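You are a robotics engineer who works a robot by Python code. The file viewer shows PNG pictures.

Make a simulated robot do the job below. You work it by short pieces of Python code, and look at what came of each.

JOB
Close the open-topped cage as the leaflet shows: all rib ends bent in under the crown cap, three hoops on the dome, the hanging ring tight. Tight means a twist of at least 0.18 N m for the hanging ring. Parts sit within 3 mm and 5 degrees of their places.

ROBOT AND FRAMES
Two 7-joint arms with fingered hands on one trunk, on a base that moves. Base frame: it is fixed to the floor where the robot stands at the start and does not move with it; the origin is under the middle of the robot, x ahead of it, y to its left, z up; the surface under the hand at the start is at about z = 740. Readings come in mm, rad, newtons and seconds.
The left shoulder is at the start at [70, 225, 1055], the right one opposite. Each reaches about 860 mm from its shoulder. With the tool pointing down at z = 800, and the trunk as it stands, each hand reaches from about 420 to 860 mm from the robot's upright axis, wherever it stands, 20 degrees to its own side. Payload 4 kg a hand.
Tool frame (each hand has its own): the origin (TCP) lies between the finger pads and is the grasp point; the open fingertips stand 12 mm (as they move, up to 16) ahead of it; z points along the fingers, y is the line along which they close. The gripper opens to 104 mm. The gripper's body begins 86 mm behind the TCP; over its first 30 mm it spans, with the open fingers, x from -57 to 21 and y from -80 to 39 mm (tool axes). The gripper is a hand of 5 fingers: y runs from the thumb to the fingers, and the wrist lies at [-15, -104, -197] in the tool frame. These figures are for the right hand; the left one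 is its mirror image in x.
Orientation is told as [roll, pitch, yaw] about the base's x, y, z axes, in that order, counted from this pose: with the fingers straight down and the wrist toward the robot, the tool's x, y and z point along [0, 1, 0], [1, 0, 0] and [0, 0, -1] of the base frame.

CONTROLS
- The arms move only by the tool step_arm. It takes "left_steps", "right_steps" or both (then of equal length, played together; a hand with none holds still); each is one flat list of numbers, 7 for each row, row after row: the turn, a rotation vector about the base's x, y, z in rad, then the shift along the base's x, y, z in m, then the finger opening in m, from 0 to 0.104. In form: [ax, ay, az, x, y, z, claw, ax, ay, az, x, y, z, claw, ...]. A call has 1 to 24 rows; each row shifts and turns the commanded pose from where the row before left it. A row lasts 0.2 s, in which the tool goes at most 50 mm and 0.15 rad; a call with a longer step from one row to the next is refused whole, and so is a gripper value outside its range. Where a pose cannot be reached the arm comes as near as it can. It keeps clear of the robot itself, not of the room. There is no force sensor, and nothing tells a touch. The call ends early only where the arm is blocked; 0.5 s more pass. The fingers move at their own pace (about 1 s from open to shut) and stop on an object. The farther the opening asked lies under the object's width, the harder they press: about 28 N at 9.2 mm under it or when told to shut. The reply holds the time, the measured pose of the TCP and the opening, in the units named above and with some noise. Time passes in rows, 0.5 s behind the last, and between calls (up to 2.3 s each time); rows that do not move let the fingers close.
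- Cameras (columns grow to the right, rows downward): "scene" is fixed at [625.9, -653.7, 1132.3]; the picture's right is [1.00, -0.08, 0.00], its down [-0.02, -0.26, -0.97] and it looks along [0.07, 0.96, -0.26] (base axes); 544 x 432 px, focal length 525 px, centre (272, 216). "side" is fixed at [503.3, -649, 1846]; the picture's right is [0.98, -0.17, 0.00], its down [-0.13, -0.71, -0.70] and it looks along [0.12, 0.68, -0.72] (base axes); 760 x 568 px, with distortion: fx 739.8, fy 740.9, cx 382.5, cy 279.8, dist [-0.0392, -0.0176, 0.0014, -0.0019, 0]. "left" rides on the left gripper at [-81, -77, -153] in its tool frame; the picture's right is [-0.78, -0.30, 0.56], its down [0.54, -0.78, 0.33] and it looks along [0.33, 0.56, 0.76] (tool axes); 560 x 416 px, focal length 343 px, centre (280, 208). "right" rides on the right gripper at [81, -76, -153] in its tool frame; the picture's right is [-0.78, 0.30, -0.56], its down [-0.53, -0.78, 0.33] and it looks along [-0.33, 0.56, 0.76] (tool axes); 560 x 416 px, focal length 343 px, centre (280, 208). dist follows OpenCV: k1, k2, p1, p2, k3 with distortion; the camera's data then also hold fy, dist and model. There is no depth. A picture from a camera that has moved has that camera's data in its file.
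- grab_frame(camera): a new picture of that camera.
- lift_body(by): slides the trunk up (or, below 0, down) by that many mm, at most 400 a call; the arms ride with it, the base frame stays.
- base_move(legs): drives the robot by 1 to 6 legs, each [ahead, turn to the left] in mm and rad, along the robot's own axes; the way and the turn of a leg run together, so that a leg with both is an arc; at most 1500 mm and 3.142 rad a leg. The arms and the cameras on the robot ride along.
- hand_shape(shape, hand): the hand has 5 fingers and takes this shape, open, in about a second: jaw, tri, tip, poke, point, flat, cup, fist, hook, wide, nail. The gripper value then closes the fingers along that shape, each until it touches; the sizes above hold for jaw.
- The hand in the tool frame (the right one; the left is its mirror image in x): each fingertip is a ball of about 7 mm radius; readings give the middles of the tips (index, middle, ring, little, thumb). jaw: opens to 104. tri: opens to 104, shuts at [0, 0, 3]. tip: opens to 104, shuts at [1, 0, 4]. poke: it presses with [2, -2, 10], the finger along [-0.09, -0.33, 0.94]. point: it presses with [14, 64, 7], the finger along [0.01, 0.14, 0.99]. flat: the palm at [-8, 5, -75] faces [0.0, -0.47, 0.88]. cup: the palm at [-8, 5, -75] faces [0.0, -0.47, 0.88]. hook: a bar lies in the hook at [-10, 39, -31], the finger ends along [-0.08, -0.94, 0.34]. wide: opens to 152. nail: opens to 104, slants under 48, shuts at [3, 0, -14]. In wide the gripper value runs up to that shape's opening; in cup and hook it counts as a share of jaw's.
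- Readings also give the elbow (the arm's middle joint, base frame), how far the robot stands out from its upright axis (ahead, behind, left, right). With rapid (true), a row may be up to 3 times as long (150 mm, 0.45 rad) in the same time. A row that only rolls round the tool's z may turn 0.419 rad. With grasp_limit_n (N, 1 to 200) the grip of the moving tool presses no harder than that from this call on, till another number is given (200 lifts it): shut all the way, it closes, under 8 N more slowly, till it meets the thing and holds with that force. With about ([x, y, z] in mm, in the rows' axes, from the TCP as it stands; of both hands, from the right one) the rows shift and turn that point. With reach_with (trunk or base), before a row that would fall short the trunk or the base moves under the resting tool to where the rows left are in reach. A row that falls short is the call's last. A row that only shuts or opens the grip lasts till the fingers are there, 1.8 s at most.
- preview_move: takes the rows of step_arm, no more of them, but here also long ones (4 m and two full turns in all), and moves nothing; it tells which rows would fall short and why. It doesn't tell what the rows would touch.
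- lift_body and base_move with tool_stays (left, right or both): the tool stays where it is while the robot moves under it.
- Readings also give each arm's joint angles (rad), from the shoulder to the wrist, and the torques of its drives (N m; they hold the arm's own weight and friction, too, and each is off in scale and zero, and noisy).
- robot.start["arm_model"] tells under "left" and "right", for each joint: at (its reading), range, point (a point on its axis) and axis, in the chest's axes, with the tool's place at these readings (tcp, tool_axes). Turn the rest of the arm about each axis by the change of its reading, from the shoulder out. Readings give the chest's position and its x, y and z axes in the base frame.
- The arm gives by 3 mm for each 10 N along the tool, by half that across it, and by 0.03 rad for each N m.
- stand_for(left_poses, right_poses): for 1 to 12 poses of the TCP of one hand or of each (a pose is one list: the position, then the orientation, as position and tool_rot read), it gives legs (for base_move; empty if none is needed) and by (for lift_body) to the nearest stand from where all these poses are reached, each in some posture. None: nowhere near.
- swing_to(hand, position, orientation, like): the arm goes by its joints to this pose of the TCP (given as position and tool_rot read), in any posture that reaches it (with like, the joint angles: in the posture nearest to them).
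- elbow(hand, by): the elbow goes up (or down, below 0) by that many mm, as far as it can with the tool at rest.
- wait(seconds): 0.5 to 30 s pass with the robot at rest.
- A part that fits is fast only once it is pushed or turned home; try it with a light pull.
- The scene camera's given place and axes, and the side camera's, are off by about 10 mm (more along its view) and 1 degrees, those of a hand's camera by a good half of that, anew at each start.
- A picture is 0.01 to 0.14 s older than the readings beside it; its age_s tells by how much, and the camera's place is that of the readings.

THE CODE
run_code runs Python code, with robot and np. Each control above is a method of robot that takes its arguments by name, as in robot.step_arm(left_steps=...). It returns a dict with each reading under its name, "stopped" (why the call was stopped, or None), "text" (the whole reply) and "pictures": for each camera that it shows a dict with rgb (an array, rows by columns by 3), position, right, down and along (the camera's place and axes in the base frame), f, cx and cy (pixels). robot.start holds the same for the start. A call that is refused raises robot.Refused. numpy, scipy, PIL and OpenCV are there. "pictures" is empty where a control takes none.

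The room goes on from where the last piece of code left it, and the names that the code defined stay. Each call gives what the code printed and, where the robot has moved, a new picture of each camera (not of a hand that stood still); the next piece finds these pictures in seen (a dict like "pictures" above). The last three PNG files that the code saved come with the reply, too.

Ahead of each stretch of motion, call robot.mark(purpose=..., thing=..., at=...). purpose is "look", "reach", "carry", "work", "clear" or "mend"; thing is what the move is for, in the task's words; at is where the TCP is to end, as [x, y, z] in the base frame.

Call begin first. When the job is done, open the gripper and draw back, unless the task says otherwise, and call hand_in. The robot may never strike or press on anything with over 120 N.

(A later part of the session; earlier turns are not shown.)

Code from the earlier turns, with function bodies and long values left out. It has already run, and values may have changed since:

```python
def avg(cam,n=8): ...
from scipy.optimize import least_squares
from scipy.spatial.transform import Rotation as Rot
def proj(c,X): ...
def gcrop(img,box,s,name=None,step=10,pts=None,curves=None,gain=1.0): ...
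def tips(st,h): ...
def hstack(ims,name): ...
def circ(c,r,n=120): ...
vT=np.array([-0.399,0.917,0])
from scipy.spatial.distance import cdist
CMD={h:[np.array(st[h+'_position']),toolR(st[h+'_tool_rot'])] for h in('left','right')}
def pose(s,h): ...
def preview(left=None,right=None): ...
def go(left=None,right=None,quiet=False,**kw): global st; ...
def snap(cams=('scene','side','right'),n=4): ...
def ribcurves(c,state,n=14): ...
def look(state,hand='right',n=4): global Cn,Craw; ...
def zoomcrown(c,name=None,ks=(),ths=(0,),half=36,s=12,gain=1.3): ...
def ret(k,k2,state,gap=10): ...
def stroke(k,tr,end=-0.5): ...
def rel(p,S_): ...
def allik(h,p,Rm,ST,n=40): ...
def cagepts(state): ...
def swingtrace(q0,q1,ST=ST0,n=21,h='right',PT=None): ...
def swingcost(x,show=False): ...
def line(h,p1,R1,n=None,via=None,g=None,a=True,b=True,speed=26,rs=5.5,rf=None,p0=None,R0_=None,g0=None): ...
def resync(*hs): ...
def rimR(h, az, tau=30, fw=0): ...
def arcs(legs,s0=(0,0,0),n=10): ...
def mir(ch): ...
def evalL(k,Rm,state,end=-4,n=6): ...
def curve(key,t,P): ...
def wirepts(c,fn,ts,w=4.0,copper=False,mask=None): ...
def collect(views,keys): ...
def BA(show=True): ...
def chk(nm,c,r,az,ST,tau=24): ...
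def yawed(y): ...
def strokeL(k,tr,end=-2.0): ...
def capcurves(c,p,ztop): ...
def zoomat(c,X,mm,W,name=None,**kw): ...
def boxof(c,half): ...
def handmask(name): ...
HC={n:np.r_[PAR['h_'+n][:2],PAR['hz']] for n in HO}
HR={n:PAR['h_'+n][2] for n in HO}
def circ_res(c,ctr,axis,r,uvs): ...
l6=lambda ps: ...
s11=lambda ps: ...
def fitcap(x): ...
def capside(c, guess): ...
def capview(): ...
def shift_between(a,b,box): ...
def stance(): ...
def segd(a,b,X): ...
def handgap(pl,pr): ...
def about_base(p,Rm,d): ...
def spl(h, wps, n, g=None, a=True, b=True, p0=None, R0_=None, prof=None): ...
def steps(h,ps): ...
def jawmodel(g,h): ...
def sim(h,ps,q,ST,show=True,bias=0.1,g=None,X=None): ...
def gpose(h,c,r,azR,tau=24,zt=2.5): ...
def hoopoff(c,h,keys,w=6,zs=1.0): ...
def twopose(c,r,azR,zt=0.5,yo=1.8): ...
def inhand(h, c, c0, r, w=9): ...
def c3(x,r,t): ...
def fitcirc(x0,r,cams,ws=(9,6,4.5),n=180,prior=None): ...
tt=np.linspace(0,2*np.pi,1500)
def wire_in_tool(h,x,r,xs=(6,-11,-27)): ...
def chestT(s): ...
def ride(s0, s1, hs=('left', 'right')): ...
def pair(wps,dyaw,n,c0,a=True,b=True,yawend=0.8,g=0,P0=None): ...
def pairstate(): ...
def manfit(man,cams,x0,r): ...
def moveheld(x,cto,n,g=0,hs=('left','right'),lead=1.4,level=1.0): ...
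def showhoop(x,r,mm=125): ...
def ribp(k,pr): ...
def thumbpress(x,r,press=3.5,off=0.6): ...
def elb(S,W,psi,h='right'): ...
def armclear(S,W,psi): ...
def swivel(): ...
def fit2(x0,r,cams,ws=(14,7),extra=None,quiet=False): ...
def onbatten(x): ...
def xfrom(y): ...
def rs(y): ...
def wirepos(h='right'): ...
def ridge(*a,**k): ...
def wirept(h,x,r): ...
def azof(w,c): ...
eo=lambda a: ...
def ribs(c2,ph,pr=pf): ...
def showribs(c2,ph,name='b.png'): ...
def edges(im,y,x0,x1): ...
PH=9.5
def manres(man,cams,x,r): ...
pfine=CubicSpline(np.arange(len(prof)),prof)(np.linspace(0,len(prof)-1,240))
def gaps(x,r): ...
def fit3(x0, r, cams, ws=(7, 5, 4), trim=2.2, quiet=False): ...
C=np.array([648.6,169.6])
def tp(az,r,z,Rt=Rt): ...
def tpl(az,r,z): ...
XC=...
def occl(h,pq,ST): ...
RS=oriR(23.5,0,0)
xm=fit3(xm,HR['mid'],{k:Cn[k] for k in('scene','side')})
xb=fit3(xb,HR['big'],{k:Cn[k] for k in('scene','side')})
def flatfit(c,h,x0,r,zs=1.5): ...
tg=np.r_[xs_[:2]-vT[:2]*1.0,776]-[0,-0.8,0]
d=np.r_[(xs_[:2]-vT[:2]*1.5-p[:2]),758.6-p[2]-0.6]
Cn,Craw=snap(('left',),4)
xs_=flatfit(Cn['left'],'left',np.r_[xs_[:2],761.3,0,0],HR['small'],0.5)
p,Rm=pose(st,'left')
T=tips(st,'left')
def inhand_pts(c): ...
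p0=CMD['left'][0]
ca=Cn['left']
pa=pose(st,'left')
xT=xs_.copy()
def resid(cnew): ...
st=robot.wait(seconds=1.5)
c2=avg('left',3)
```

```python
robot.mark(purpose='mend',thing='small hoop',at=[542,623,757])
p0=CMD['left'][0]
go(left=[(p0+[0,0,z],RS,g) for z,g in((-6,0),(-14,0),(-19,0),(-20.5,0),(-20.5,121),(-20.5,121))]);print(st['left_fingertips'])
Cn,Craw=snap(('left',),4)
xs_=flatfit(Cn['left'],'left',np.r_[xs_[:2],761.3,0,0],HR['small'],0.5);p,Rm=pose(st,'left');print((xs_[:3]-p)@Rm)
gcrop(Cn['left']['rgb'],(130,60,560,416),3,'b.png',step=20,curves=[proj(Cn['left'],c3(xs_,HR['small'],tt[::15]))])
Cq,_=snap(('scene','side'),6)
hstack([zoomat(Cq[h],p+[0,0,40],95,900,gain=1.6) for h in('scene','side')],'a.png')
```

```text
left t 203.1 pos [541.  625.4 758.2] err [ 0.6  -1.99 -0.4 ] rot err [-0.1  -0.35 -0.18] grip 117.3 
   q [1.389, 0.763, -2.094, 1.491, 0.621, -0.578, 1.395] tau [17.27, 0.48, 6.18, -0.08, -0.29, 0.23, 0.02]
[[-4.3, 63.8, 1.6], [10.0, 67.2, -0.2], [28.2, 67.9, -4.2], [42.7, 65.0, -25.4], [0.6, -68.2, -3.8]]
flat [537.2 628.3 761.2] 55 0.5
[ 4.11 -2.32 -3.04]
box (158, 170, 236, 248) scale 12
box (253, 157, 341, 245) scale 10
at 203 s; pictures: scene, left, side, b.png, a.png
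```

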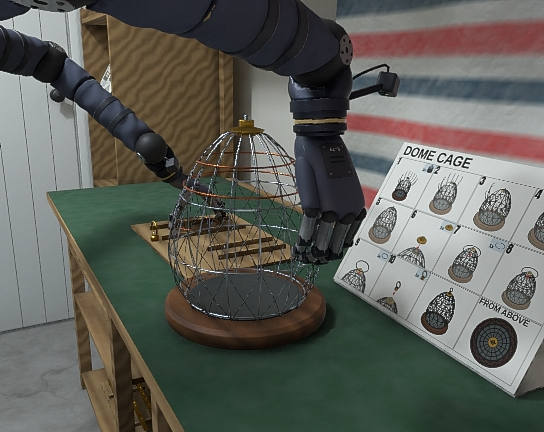

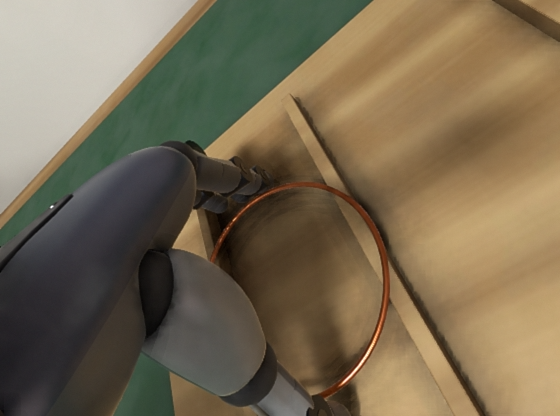

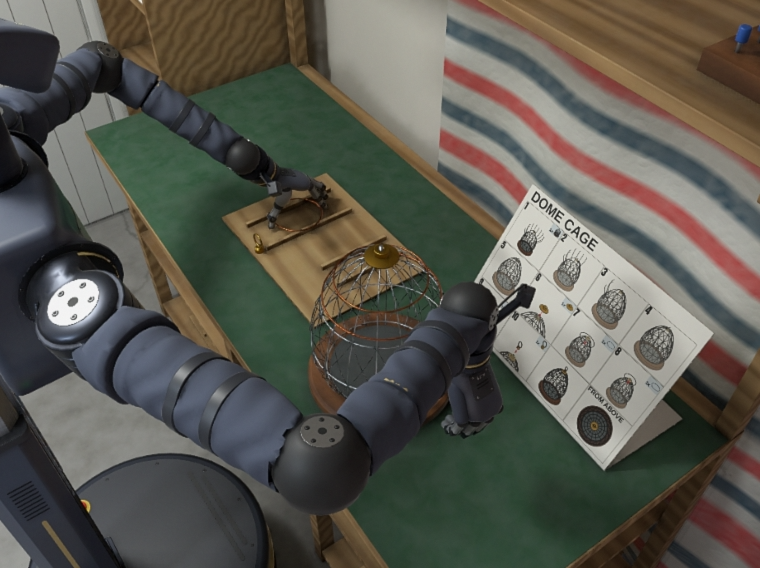

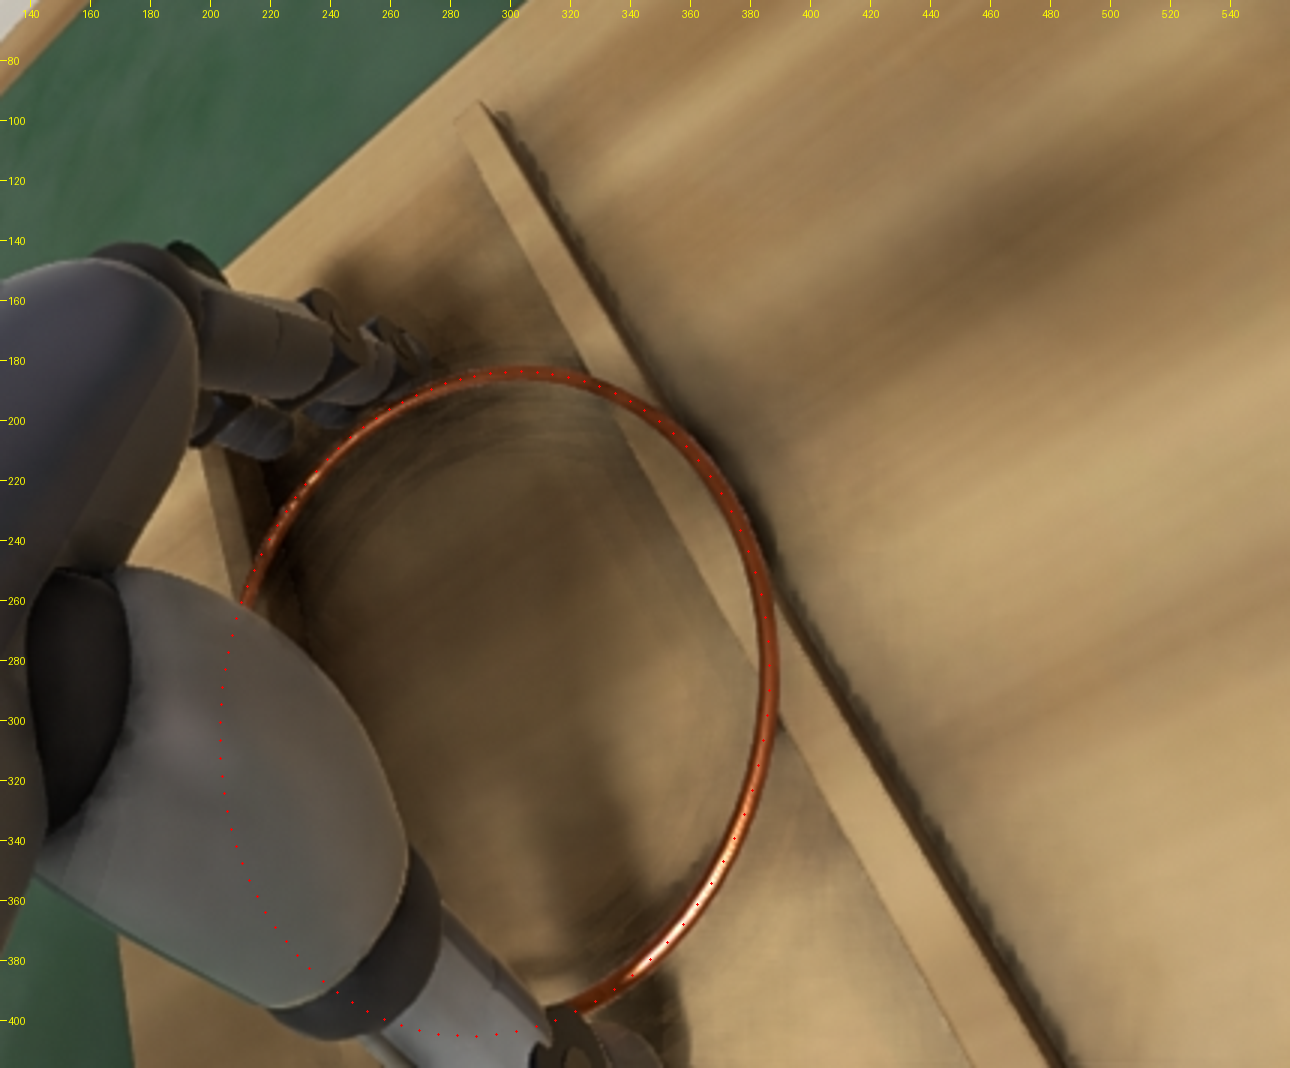

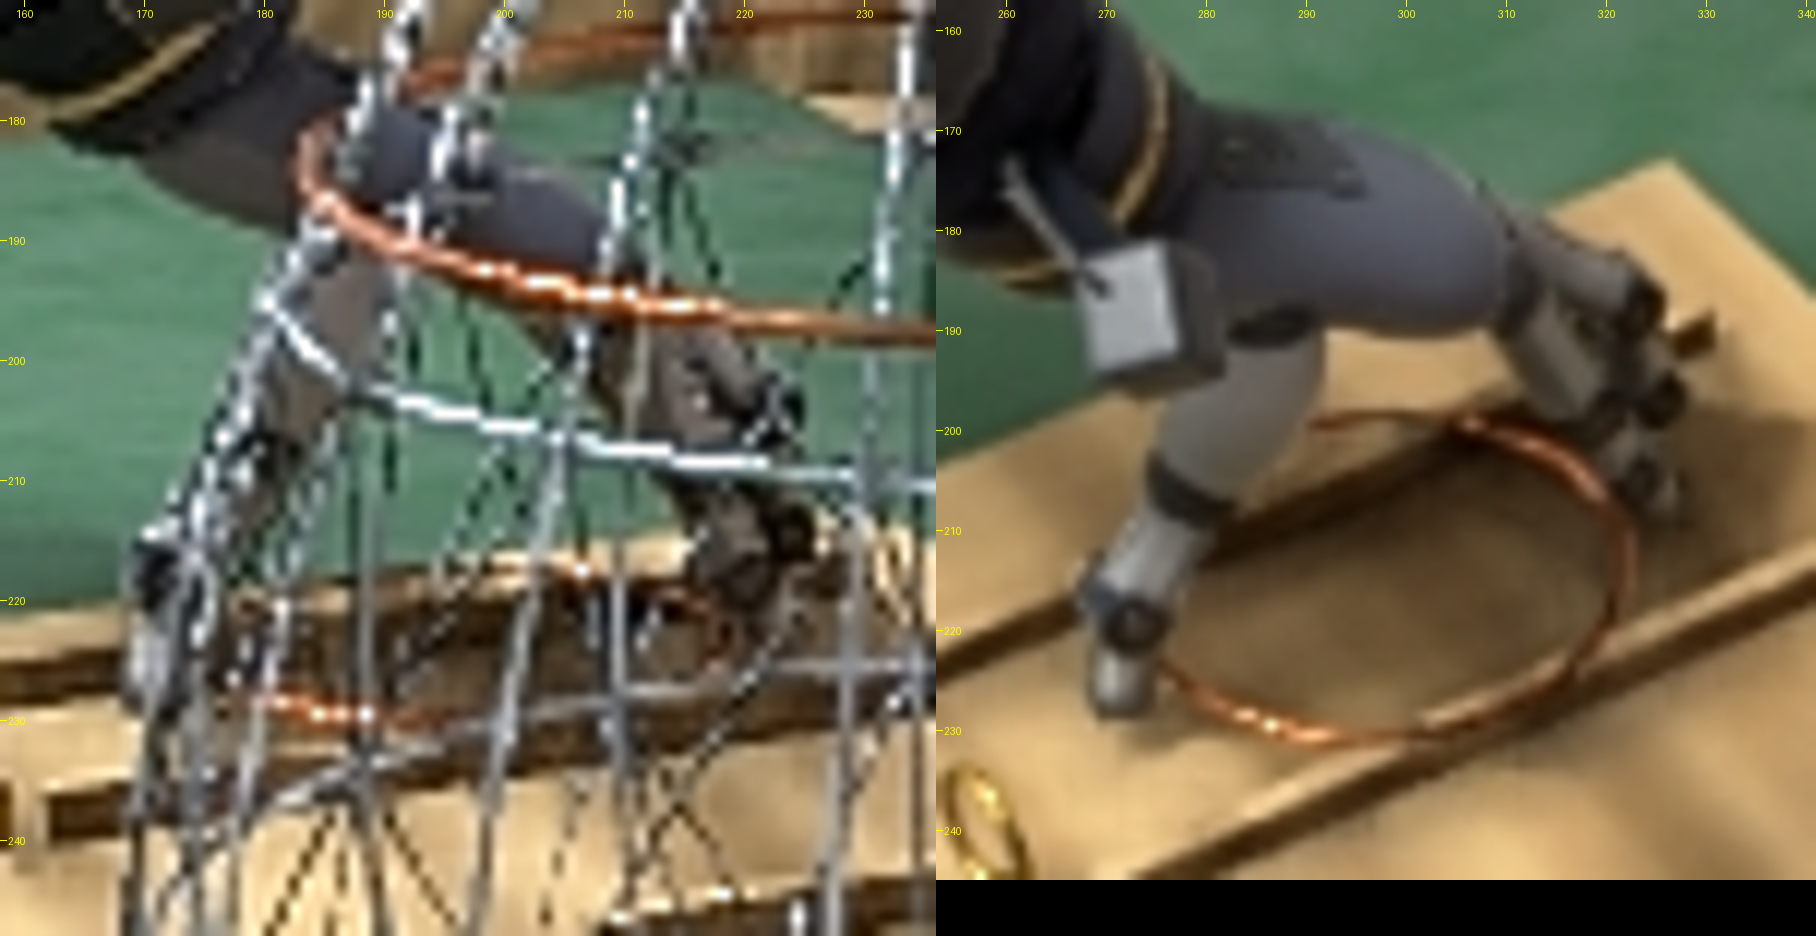

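```python
p,Rm=pose(st,'left');T=(xs_[:3]-p)@Rm;d=Rm@np.array([T[0]-5.6,T[1]+0.3,0]);d[2]=756.9-p[2]-0.3;p0=CMD['left'][0];print(d)
go(left=[(p0+d*.6,RS,121),(p0+d,RS,121),(p0+d,RS,116),(p0+d,RS,0),(p0+d,RS,0)],grasp_limit_n=3);print(st['left_fingertips'],tips(st,'left')[:,2])
Cn,Craw=snap(('left',),4)
xs_=flatfit(Cn['left'],'left',np.r_[xs_[:2],761.3,0,0],HR['small'],0.5);p,Rm=pose(st,'left');print((xs_[:3]-p)@Rm)
print(cdist(tips(st,'left'),c3(xs_,HR['small'],tt)).min(1))
ca=Cn['left'];pa=pose(st,'left');xT=xs_.copy();print(resid(ca))
gcrop(Cn['left']['rgb'],(130,60,560,416),3,'a.png',step=20,curves=[proj(Cn['left'],c3(xs_,HR['small'],tt[::15]))])
robot.mark(purpose='carry',thing='small hoop',at=[648,168,1024])
p0=CMD['left'][0];go(left=[(p0+[0,0,z],RS,0) for z in(3,11,20)]);print(st['left_fingertips'])
print(resid(avg('left',3)))
st=robot.wait(seconds=1.0);c2=avg('left',3);print(resid(c2),st['left_fingertips'],st['left_grip_width'])
gcrop(c2['rgb'],(130,60,560,416),3,'b.png',step=20,curves=[proj(ca,c3(xT,HR['small'],tt[::15]))])
```

```text
[-1.27 -2.17 -1.6 ]
left t 205.3 pos [539.2 624.  759.3] err [ 0.07 -1.22  2.3 ] rot err [ 0.07 -0.59 -0.24] grip 109.2 
   q [1.381, 0.768, -2.086, 1.503, 0.597, -0.586, 1.41] tau [15.32, 1.12, 5.24, -0.14, -0.06, 0.04, -0.03]
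[[-6.2, 60.4, 2.1], [10.7, 59.1, 3.9], [27.4, 56.1, 0.5], [43.6, 53.8, -17.3], [0.1, -64.5, -0.8]] [757.82 755.96 759.28 777.01 759.45]
flat [536.  627.9 761.2] 49 0.3
[ 4.79 -1.38 -1.98]
[ 8.63  7.96  7.19 20.11  8.6 ]
(array([ 0.02, -0.02,  0.44]), array([0.55, 0.87]), 'dz fingers/thumb', array([-0.11,  1.  ]))
left t 206.4 pos [539.6 623.8 776.7] err [ 0.47 -1.42 -0.3 ] rot err [-0.16 -0.07 -0.07] grip 107.2 
   q [1.433, 0.782, -2.107, 1.541, 0.644, -0.602, 1.388] tau [17.56, 0.06, 6.27, -0.37, -0.25, 0.29, 0.0]
[[-7.0, 59.9, 2.2], [10.9, 58.4, 3.1], [27.4, 56.1, 0.5], [42.9, 53.2, -17.0], [-0.5, -64.4, 1.1]]
(array([ 0.38, -0.24,  1.32]), array([6.62, 4.42]), 'dz fingers/thumb', array([-0.06,  2.7 ]))
(array([ 0.33, -0.22,  1.31]), array([6.54, 4.41]), 'dz fingers/thumb', array([-0.09,  2.73])) [[-7.0, 59.9, 2.2], [10.9, 58.4, 3.1], [27.4, 56.1, 0.5], [42.9, 53.2, -17.0], [-0.5, -64.4, 1.1]] 107.2
at 207 s; pictures: scene, left, side, a.png, b.png
```

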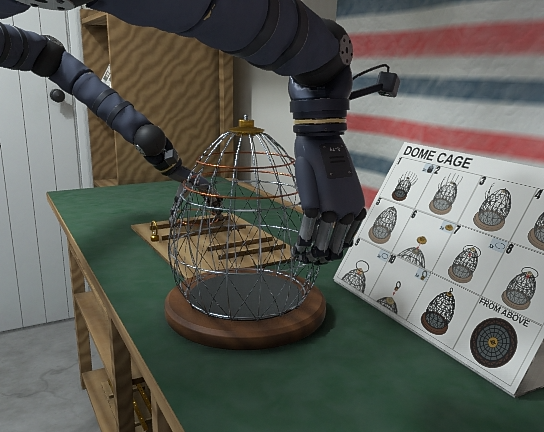

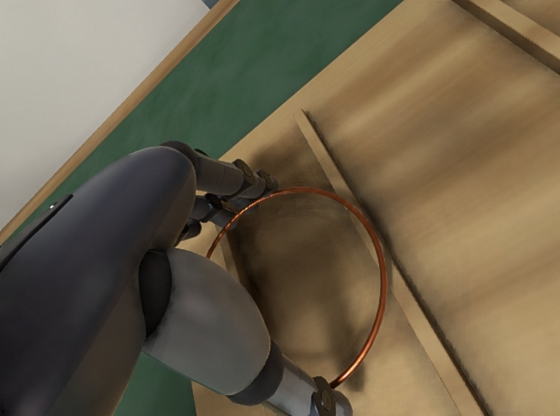

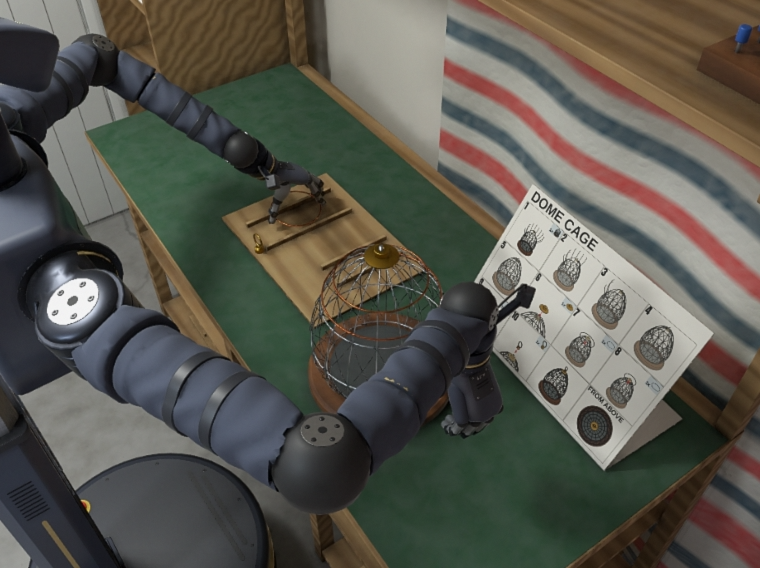

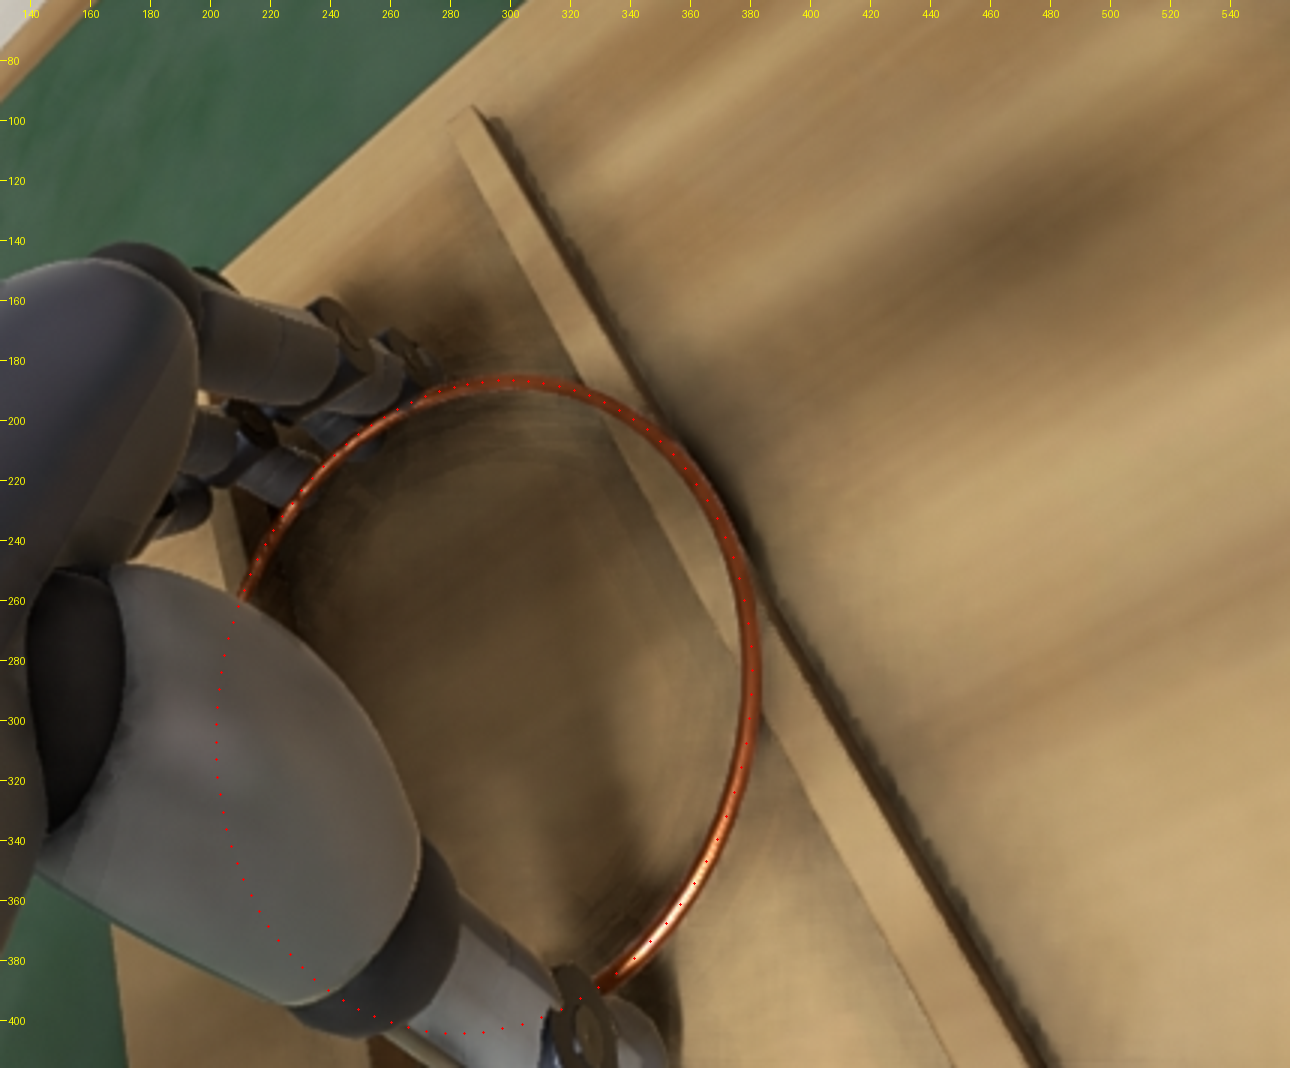

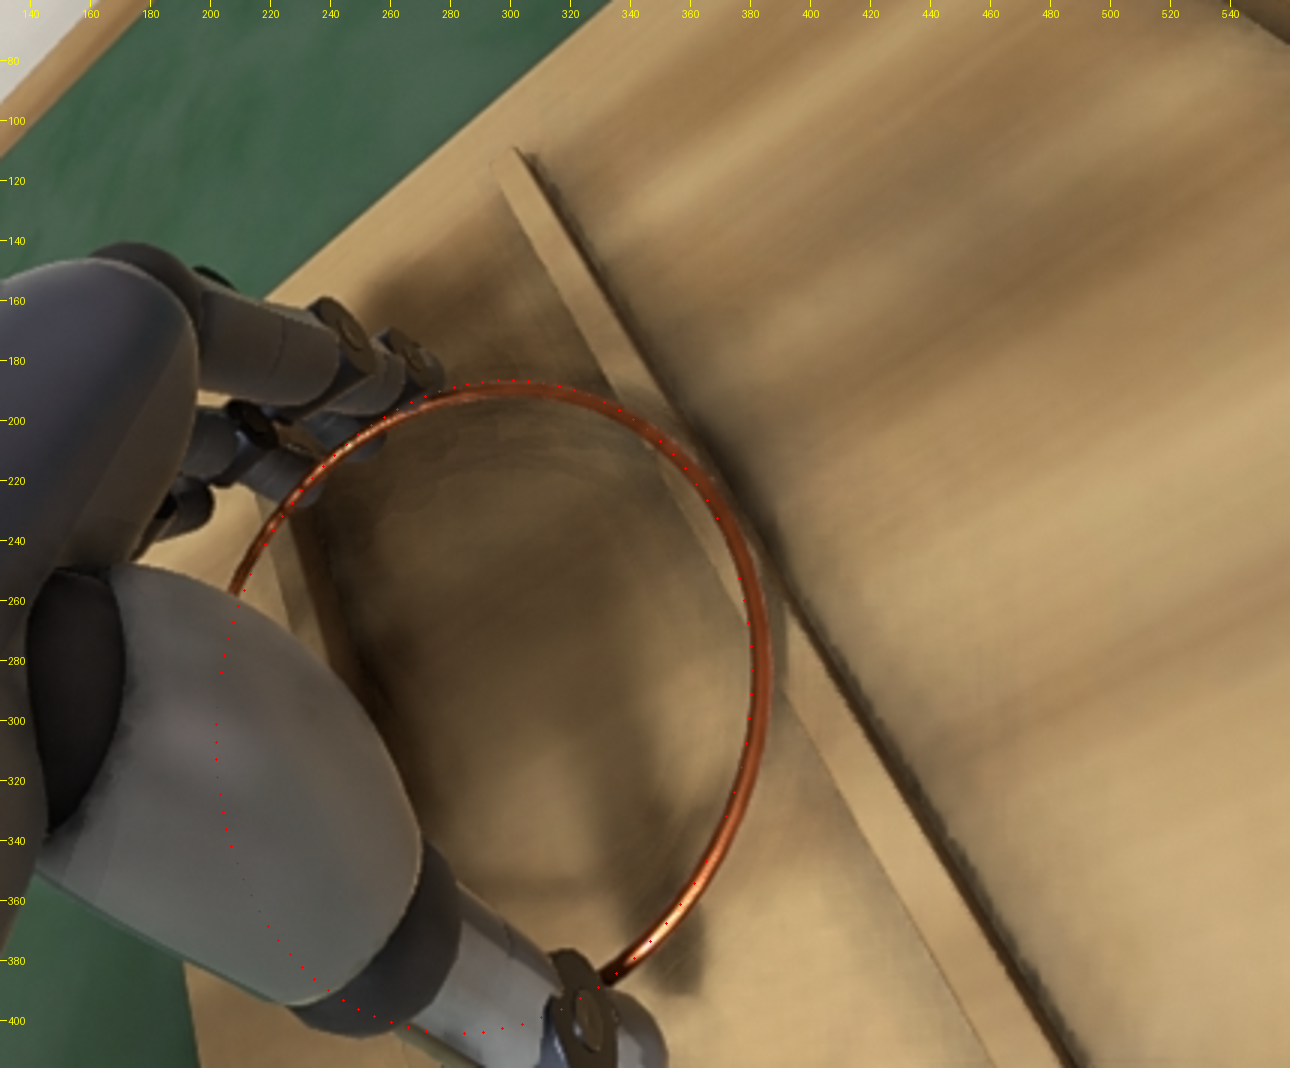

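```python
STn=stance();qL=np.array(st['left_joint angles'])
hin=(xT[:3]+[0.33,-0.3,0.9]-pa[0])@pa[1];print(hin)
Rlev=Rot.from_rotvec(np.radians([-6.0,-3.5,0])).as_matrix()@RS
RF=Rot.from_euler('z',15.65-23.5,degrees=True).as_matrix()@Rlev
tgt=np.r_[C+[-0.3,0],1047]-RF@hin;print(tgt)
pl=spl('left',[((548,600,870),None),((590,440,1040),Rlev),((630,270,1106),RF),((tgt[0]-1,tgt[1]+16,1098),RF),(tgt+[0,0,24],RF),(tgt,RF)],24,g=0)
print(steps('left',pl));sim('left',pl,qL,STn,False,g=110)
print([round(cdist(circ(p[0]+p[1]@hin,HR['small']),XC).min()) for p in pl]);print(preview(left=pl))
```

```text
[ 4.39 -1.19 -2.87]
[ 650.75  165.41 1044.69]
(np.float64(38.5806062086823), np.float64(0.0281293232467098))
left maxerr 0 min margin 0.28 hand [238, 239, 240, 243, 243, 239, 234, 231, 224, 218, 202, 179, 161, 141, 123, 107, 93, 78, 64, 53, 41, 31, 21, 12] arm 153 q end [ 1.7  -0.12 -1.59  1.49  1.05 -1.36  1.54] elb [ 392.  448. 1243.]
[301, 295, 288, 280, 271, 260, 244, 227, 210, 193, 170, 151, 131, 113, 97, 81, 64, 50, 45, 48, 47, 38, 28, 19]
every row is in reach
at 207 s; pictures: scene, side
```

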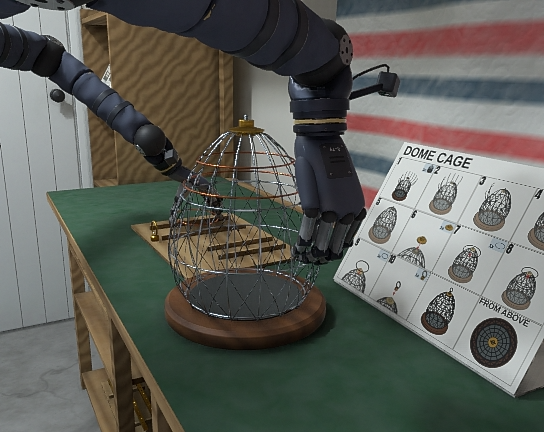

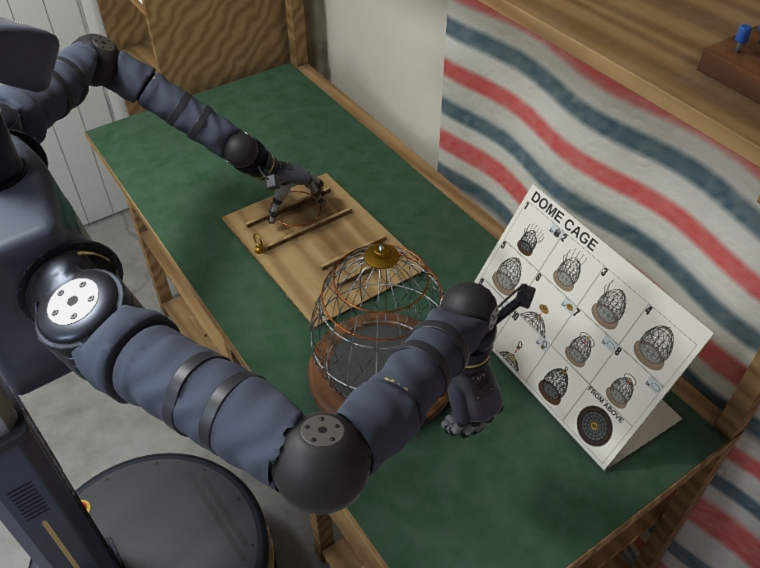

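```python
go(left=pl);print(st['left_fingertips'])
Cn,Craw=snap(('left','scene','side'),4);print(resid(Cn['left']))
xs_=fit2(np.r_[C,1047,0,0],HR['small'],Cn,ws=(12,7),quiet=True);xs_=fit3(xs_,HR['small'],Cn);xm=fit3(xm,HR['mid'],Cn);xb=fit3(xb,HR['big'],Cn)
def showL(x,r,mm=95):
    hstack([zoomat(Cn[h],x[:3],mm,900,curves=[proj(Cn[h],c3(x,r,tt[::25]))],gain=1.4) for h in('scene','side')],'a.png')
    gcrop(Cn['left']['rgb'],(130,100,520,416),3,'b.png',step=20,curves=[proj(Cn['left'],c3(x,r,tt[::15]))]+[proj(Cn['left'],r_) for r_ in ribs(C,PH)])
showL(xs_,HR['small'])
```

```text
left t 212.7 pos [ 651.7  164.  1043.3] err [ 0.95 -1.41 -1.39] rot err [-0.06 -0.54 -0.35] grip 109.1 
   q [1.726, -0.126, -1.623, 1.497, 1.068, -1.333, 1.564] tau [17.83, 1.06, 7.45, -1.4, -0.59, 0.17, 0.03]
[[-5.6, 60.8, 2.2], [11.3, 59.8, 3.7], [27.5, 57.0, -0.2], [42.9, 53.2, -17.0], [0.0, -63.3, -0.9]]
(array([ 0.45, -0.25,  1.27]), array([3.11, 4.63]), 'dz fingers/thumb', array([-1.62,  4.16]))
fit [ 648.8  169.  1045.1] [-2.17  0.84] [('left', 35), ('scene', 70), ('side', 68)] [0.8 0.4 0.1]
fit [647.6 170.7 999.5] [-0.23 -0.08] [('left', 57), ('scene', 104), ('side', 59)] [ 0.9  0.1 -0. ]
fit [648.7 169.9 962.2] [0.61 0.37] [('left', 61), ('scene', 108), ('side', 56)] [0.4 0.  0.2]
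box (184, 68, 308, 192) scale 7
box (320, 196, 442, 318) scale 7
at 213 s; pictures: scene, left, side, a.png, b.png
```

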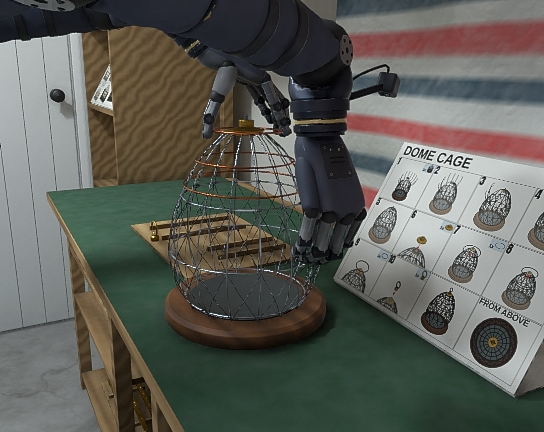

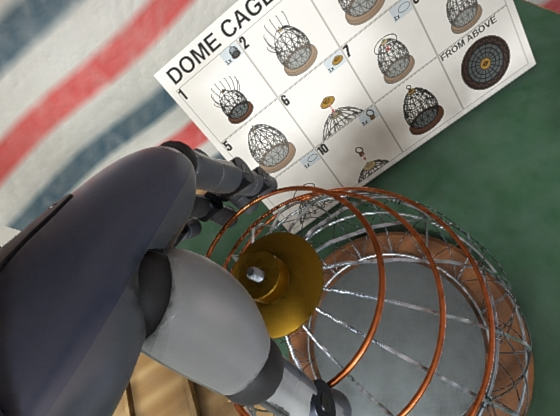

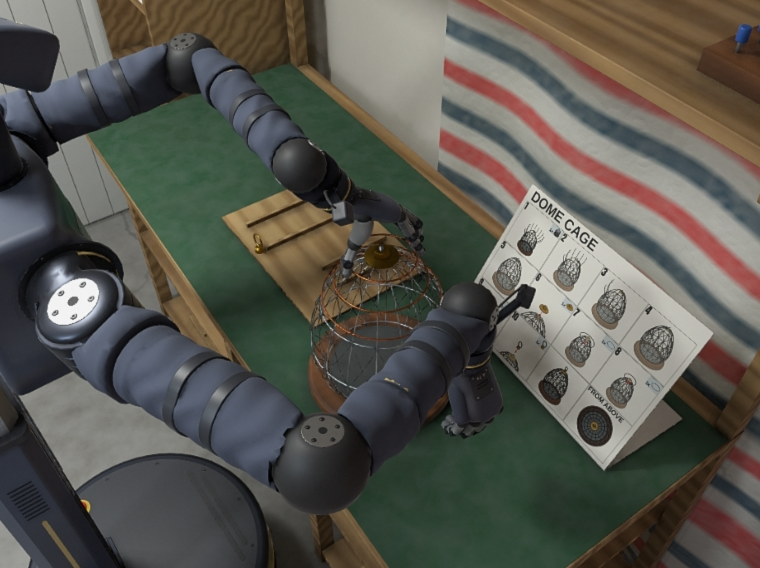

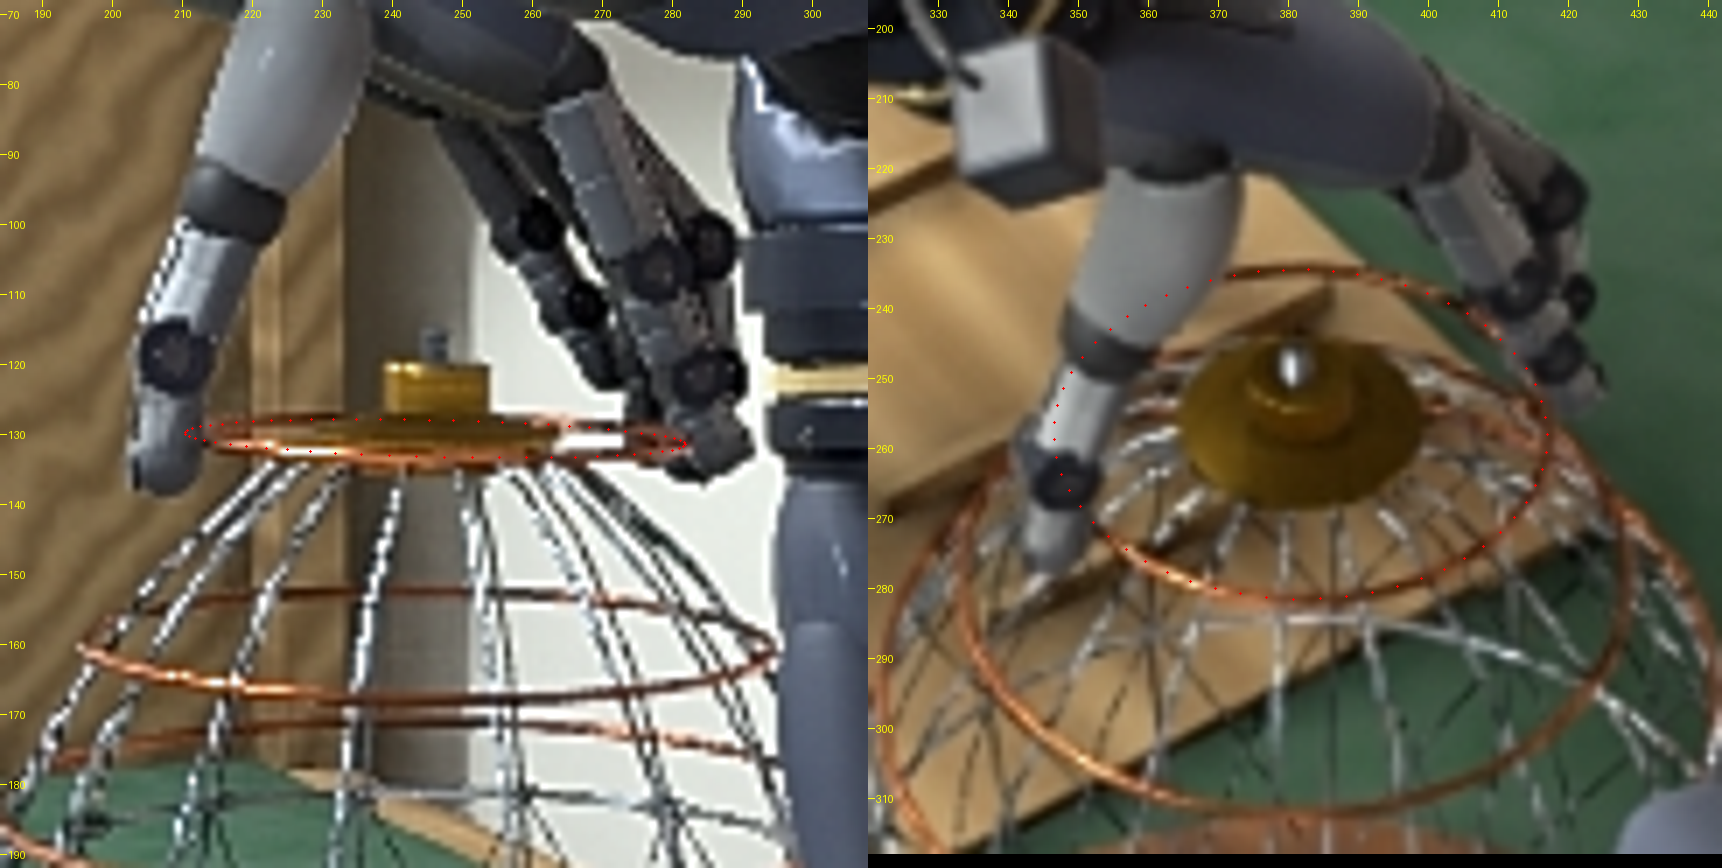

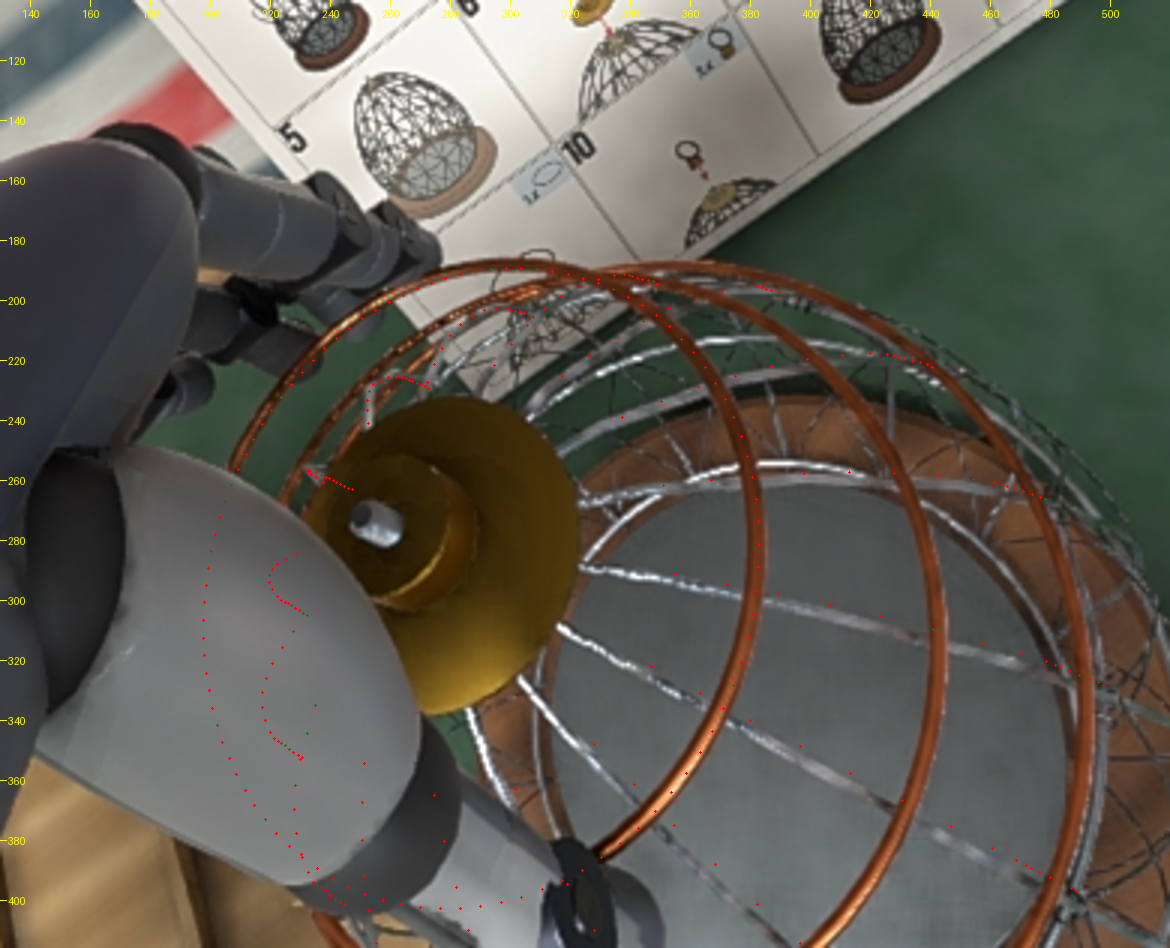

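```python
C=np.array([648.3,169.9]);PH=8.8;RB=np.vstack(ribs(C,PH,pfine))
ps=moveheld(xs_,np.r_[C,1028.0],5,hs=('left',));err=pose(st,'left')[0]-CMD['left'][0]
print((cdist(ps['left'][-1][0]+err+np.array(st['left_fingertips'])@ps['left'][-1][1].T,RB).min(1)-[8.4,8.4,8.4,8.4,9.4]).round(1))
go(**ps);print(st['left_fingertips']);print((cdist(tips(st,'left'),RB).min(1)-[8.4,8.4,8.4,8.4,9.4]).round(1))
Cn,Craw=snap(('left','scene','side'),4)
xs_=fit2(np.r_[C,1028,0,0],HR['small'],Cn,ws=(8,6),quiet=True);xs_=fit3(xs_,HR['small'],Cn);print(gaps(xs_,HR['small']))
showL(xs_,HR['small'])
```

```text
[ 2.2  4.4  1.8 14.5  3.9]
left t 213.9 pos [ 650.3  165.7 1027.3] err [ 0.04 -0.67 -0.18] rot err [-0.12 -0.23 -0.42] grip 110.5 
   q [1.651, -0.134, -1.602, 1.504, 0.972, -1.389, 1.552] tau [17.32, -0.18, 7.13, -1.15, -0.69, 0.32, 0.0]
[[-5.8, 60.1, 2.0], [11.3, 59.8, 3.7], [26.6, 56.9, 1.1], [42.9, 53.2, -17.0], [1.8, -62.7, -1.3]]
[ 2.2  4.2  1.3 15.3  2.9]
fit [ 647.6  171.5 1028.8] [-1.73 -0.99] [('left', 37), ('scene', 65), ('side', 64)] [0.4 0.  0. ]
[3.2 3.1 3.  2.9 2.7 2.7 2.6 2.7 2.7 2.8 2.9 3.  3.1 3.2 3.2 3.2]
box (183, 78, 307, 202) scale 7
box (319, 202, 441, 324) scale 7
at 214 s; pictures: scene, left, side, a.png, b.png
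```

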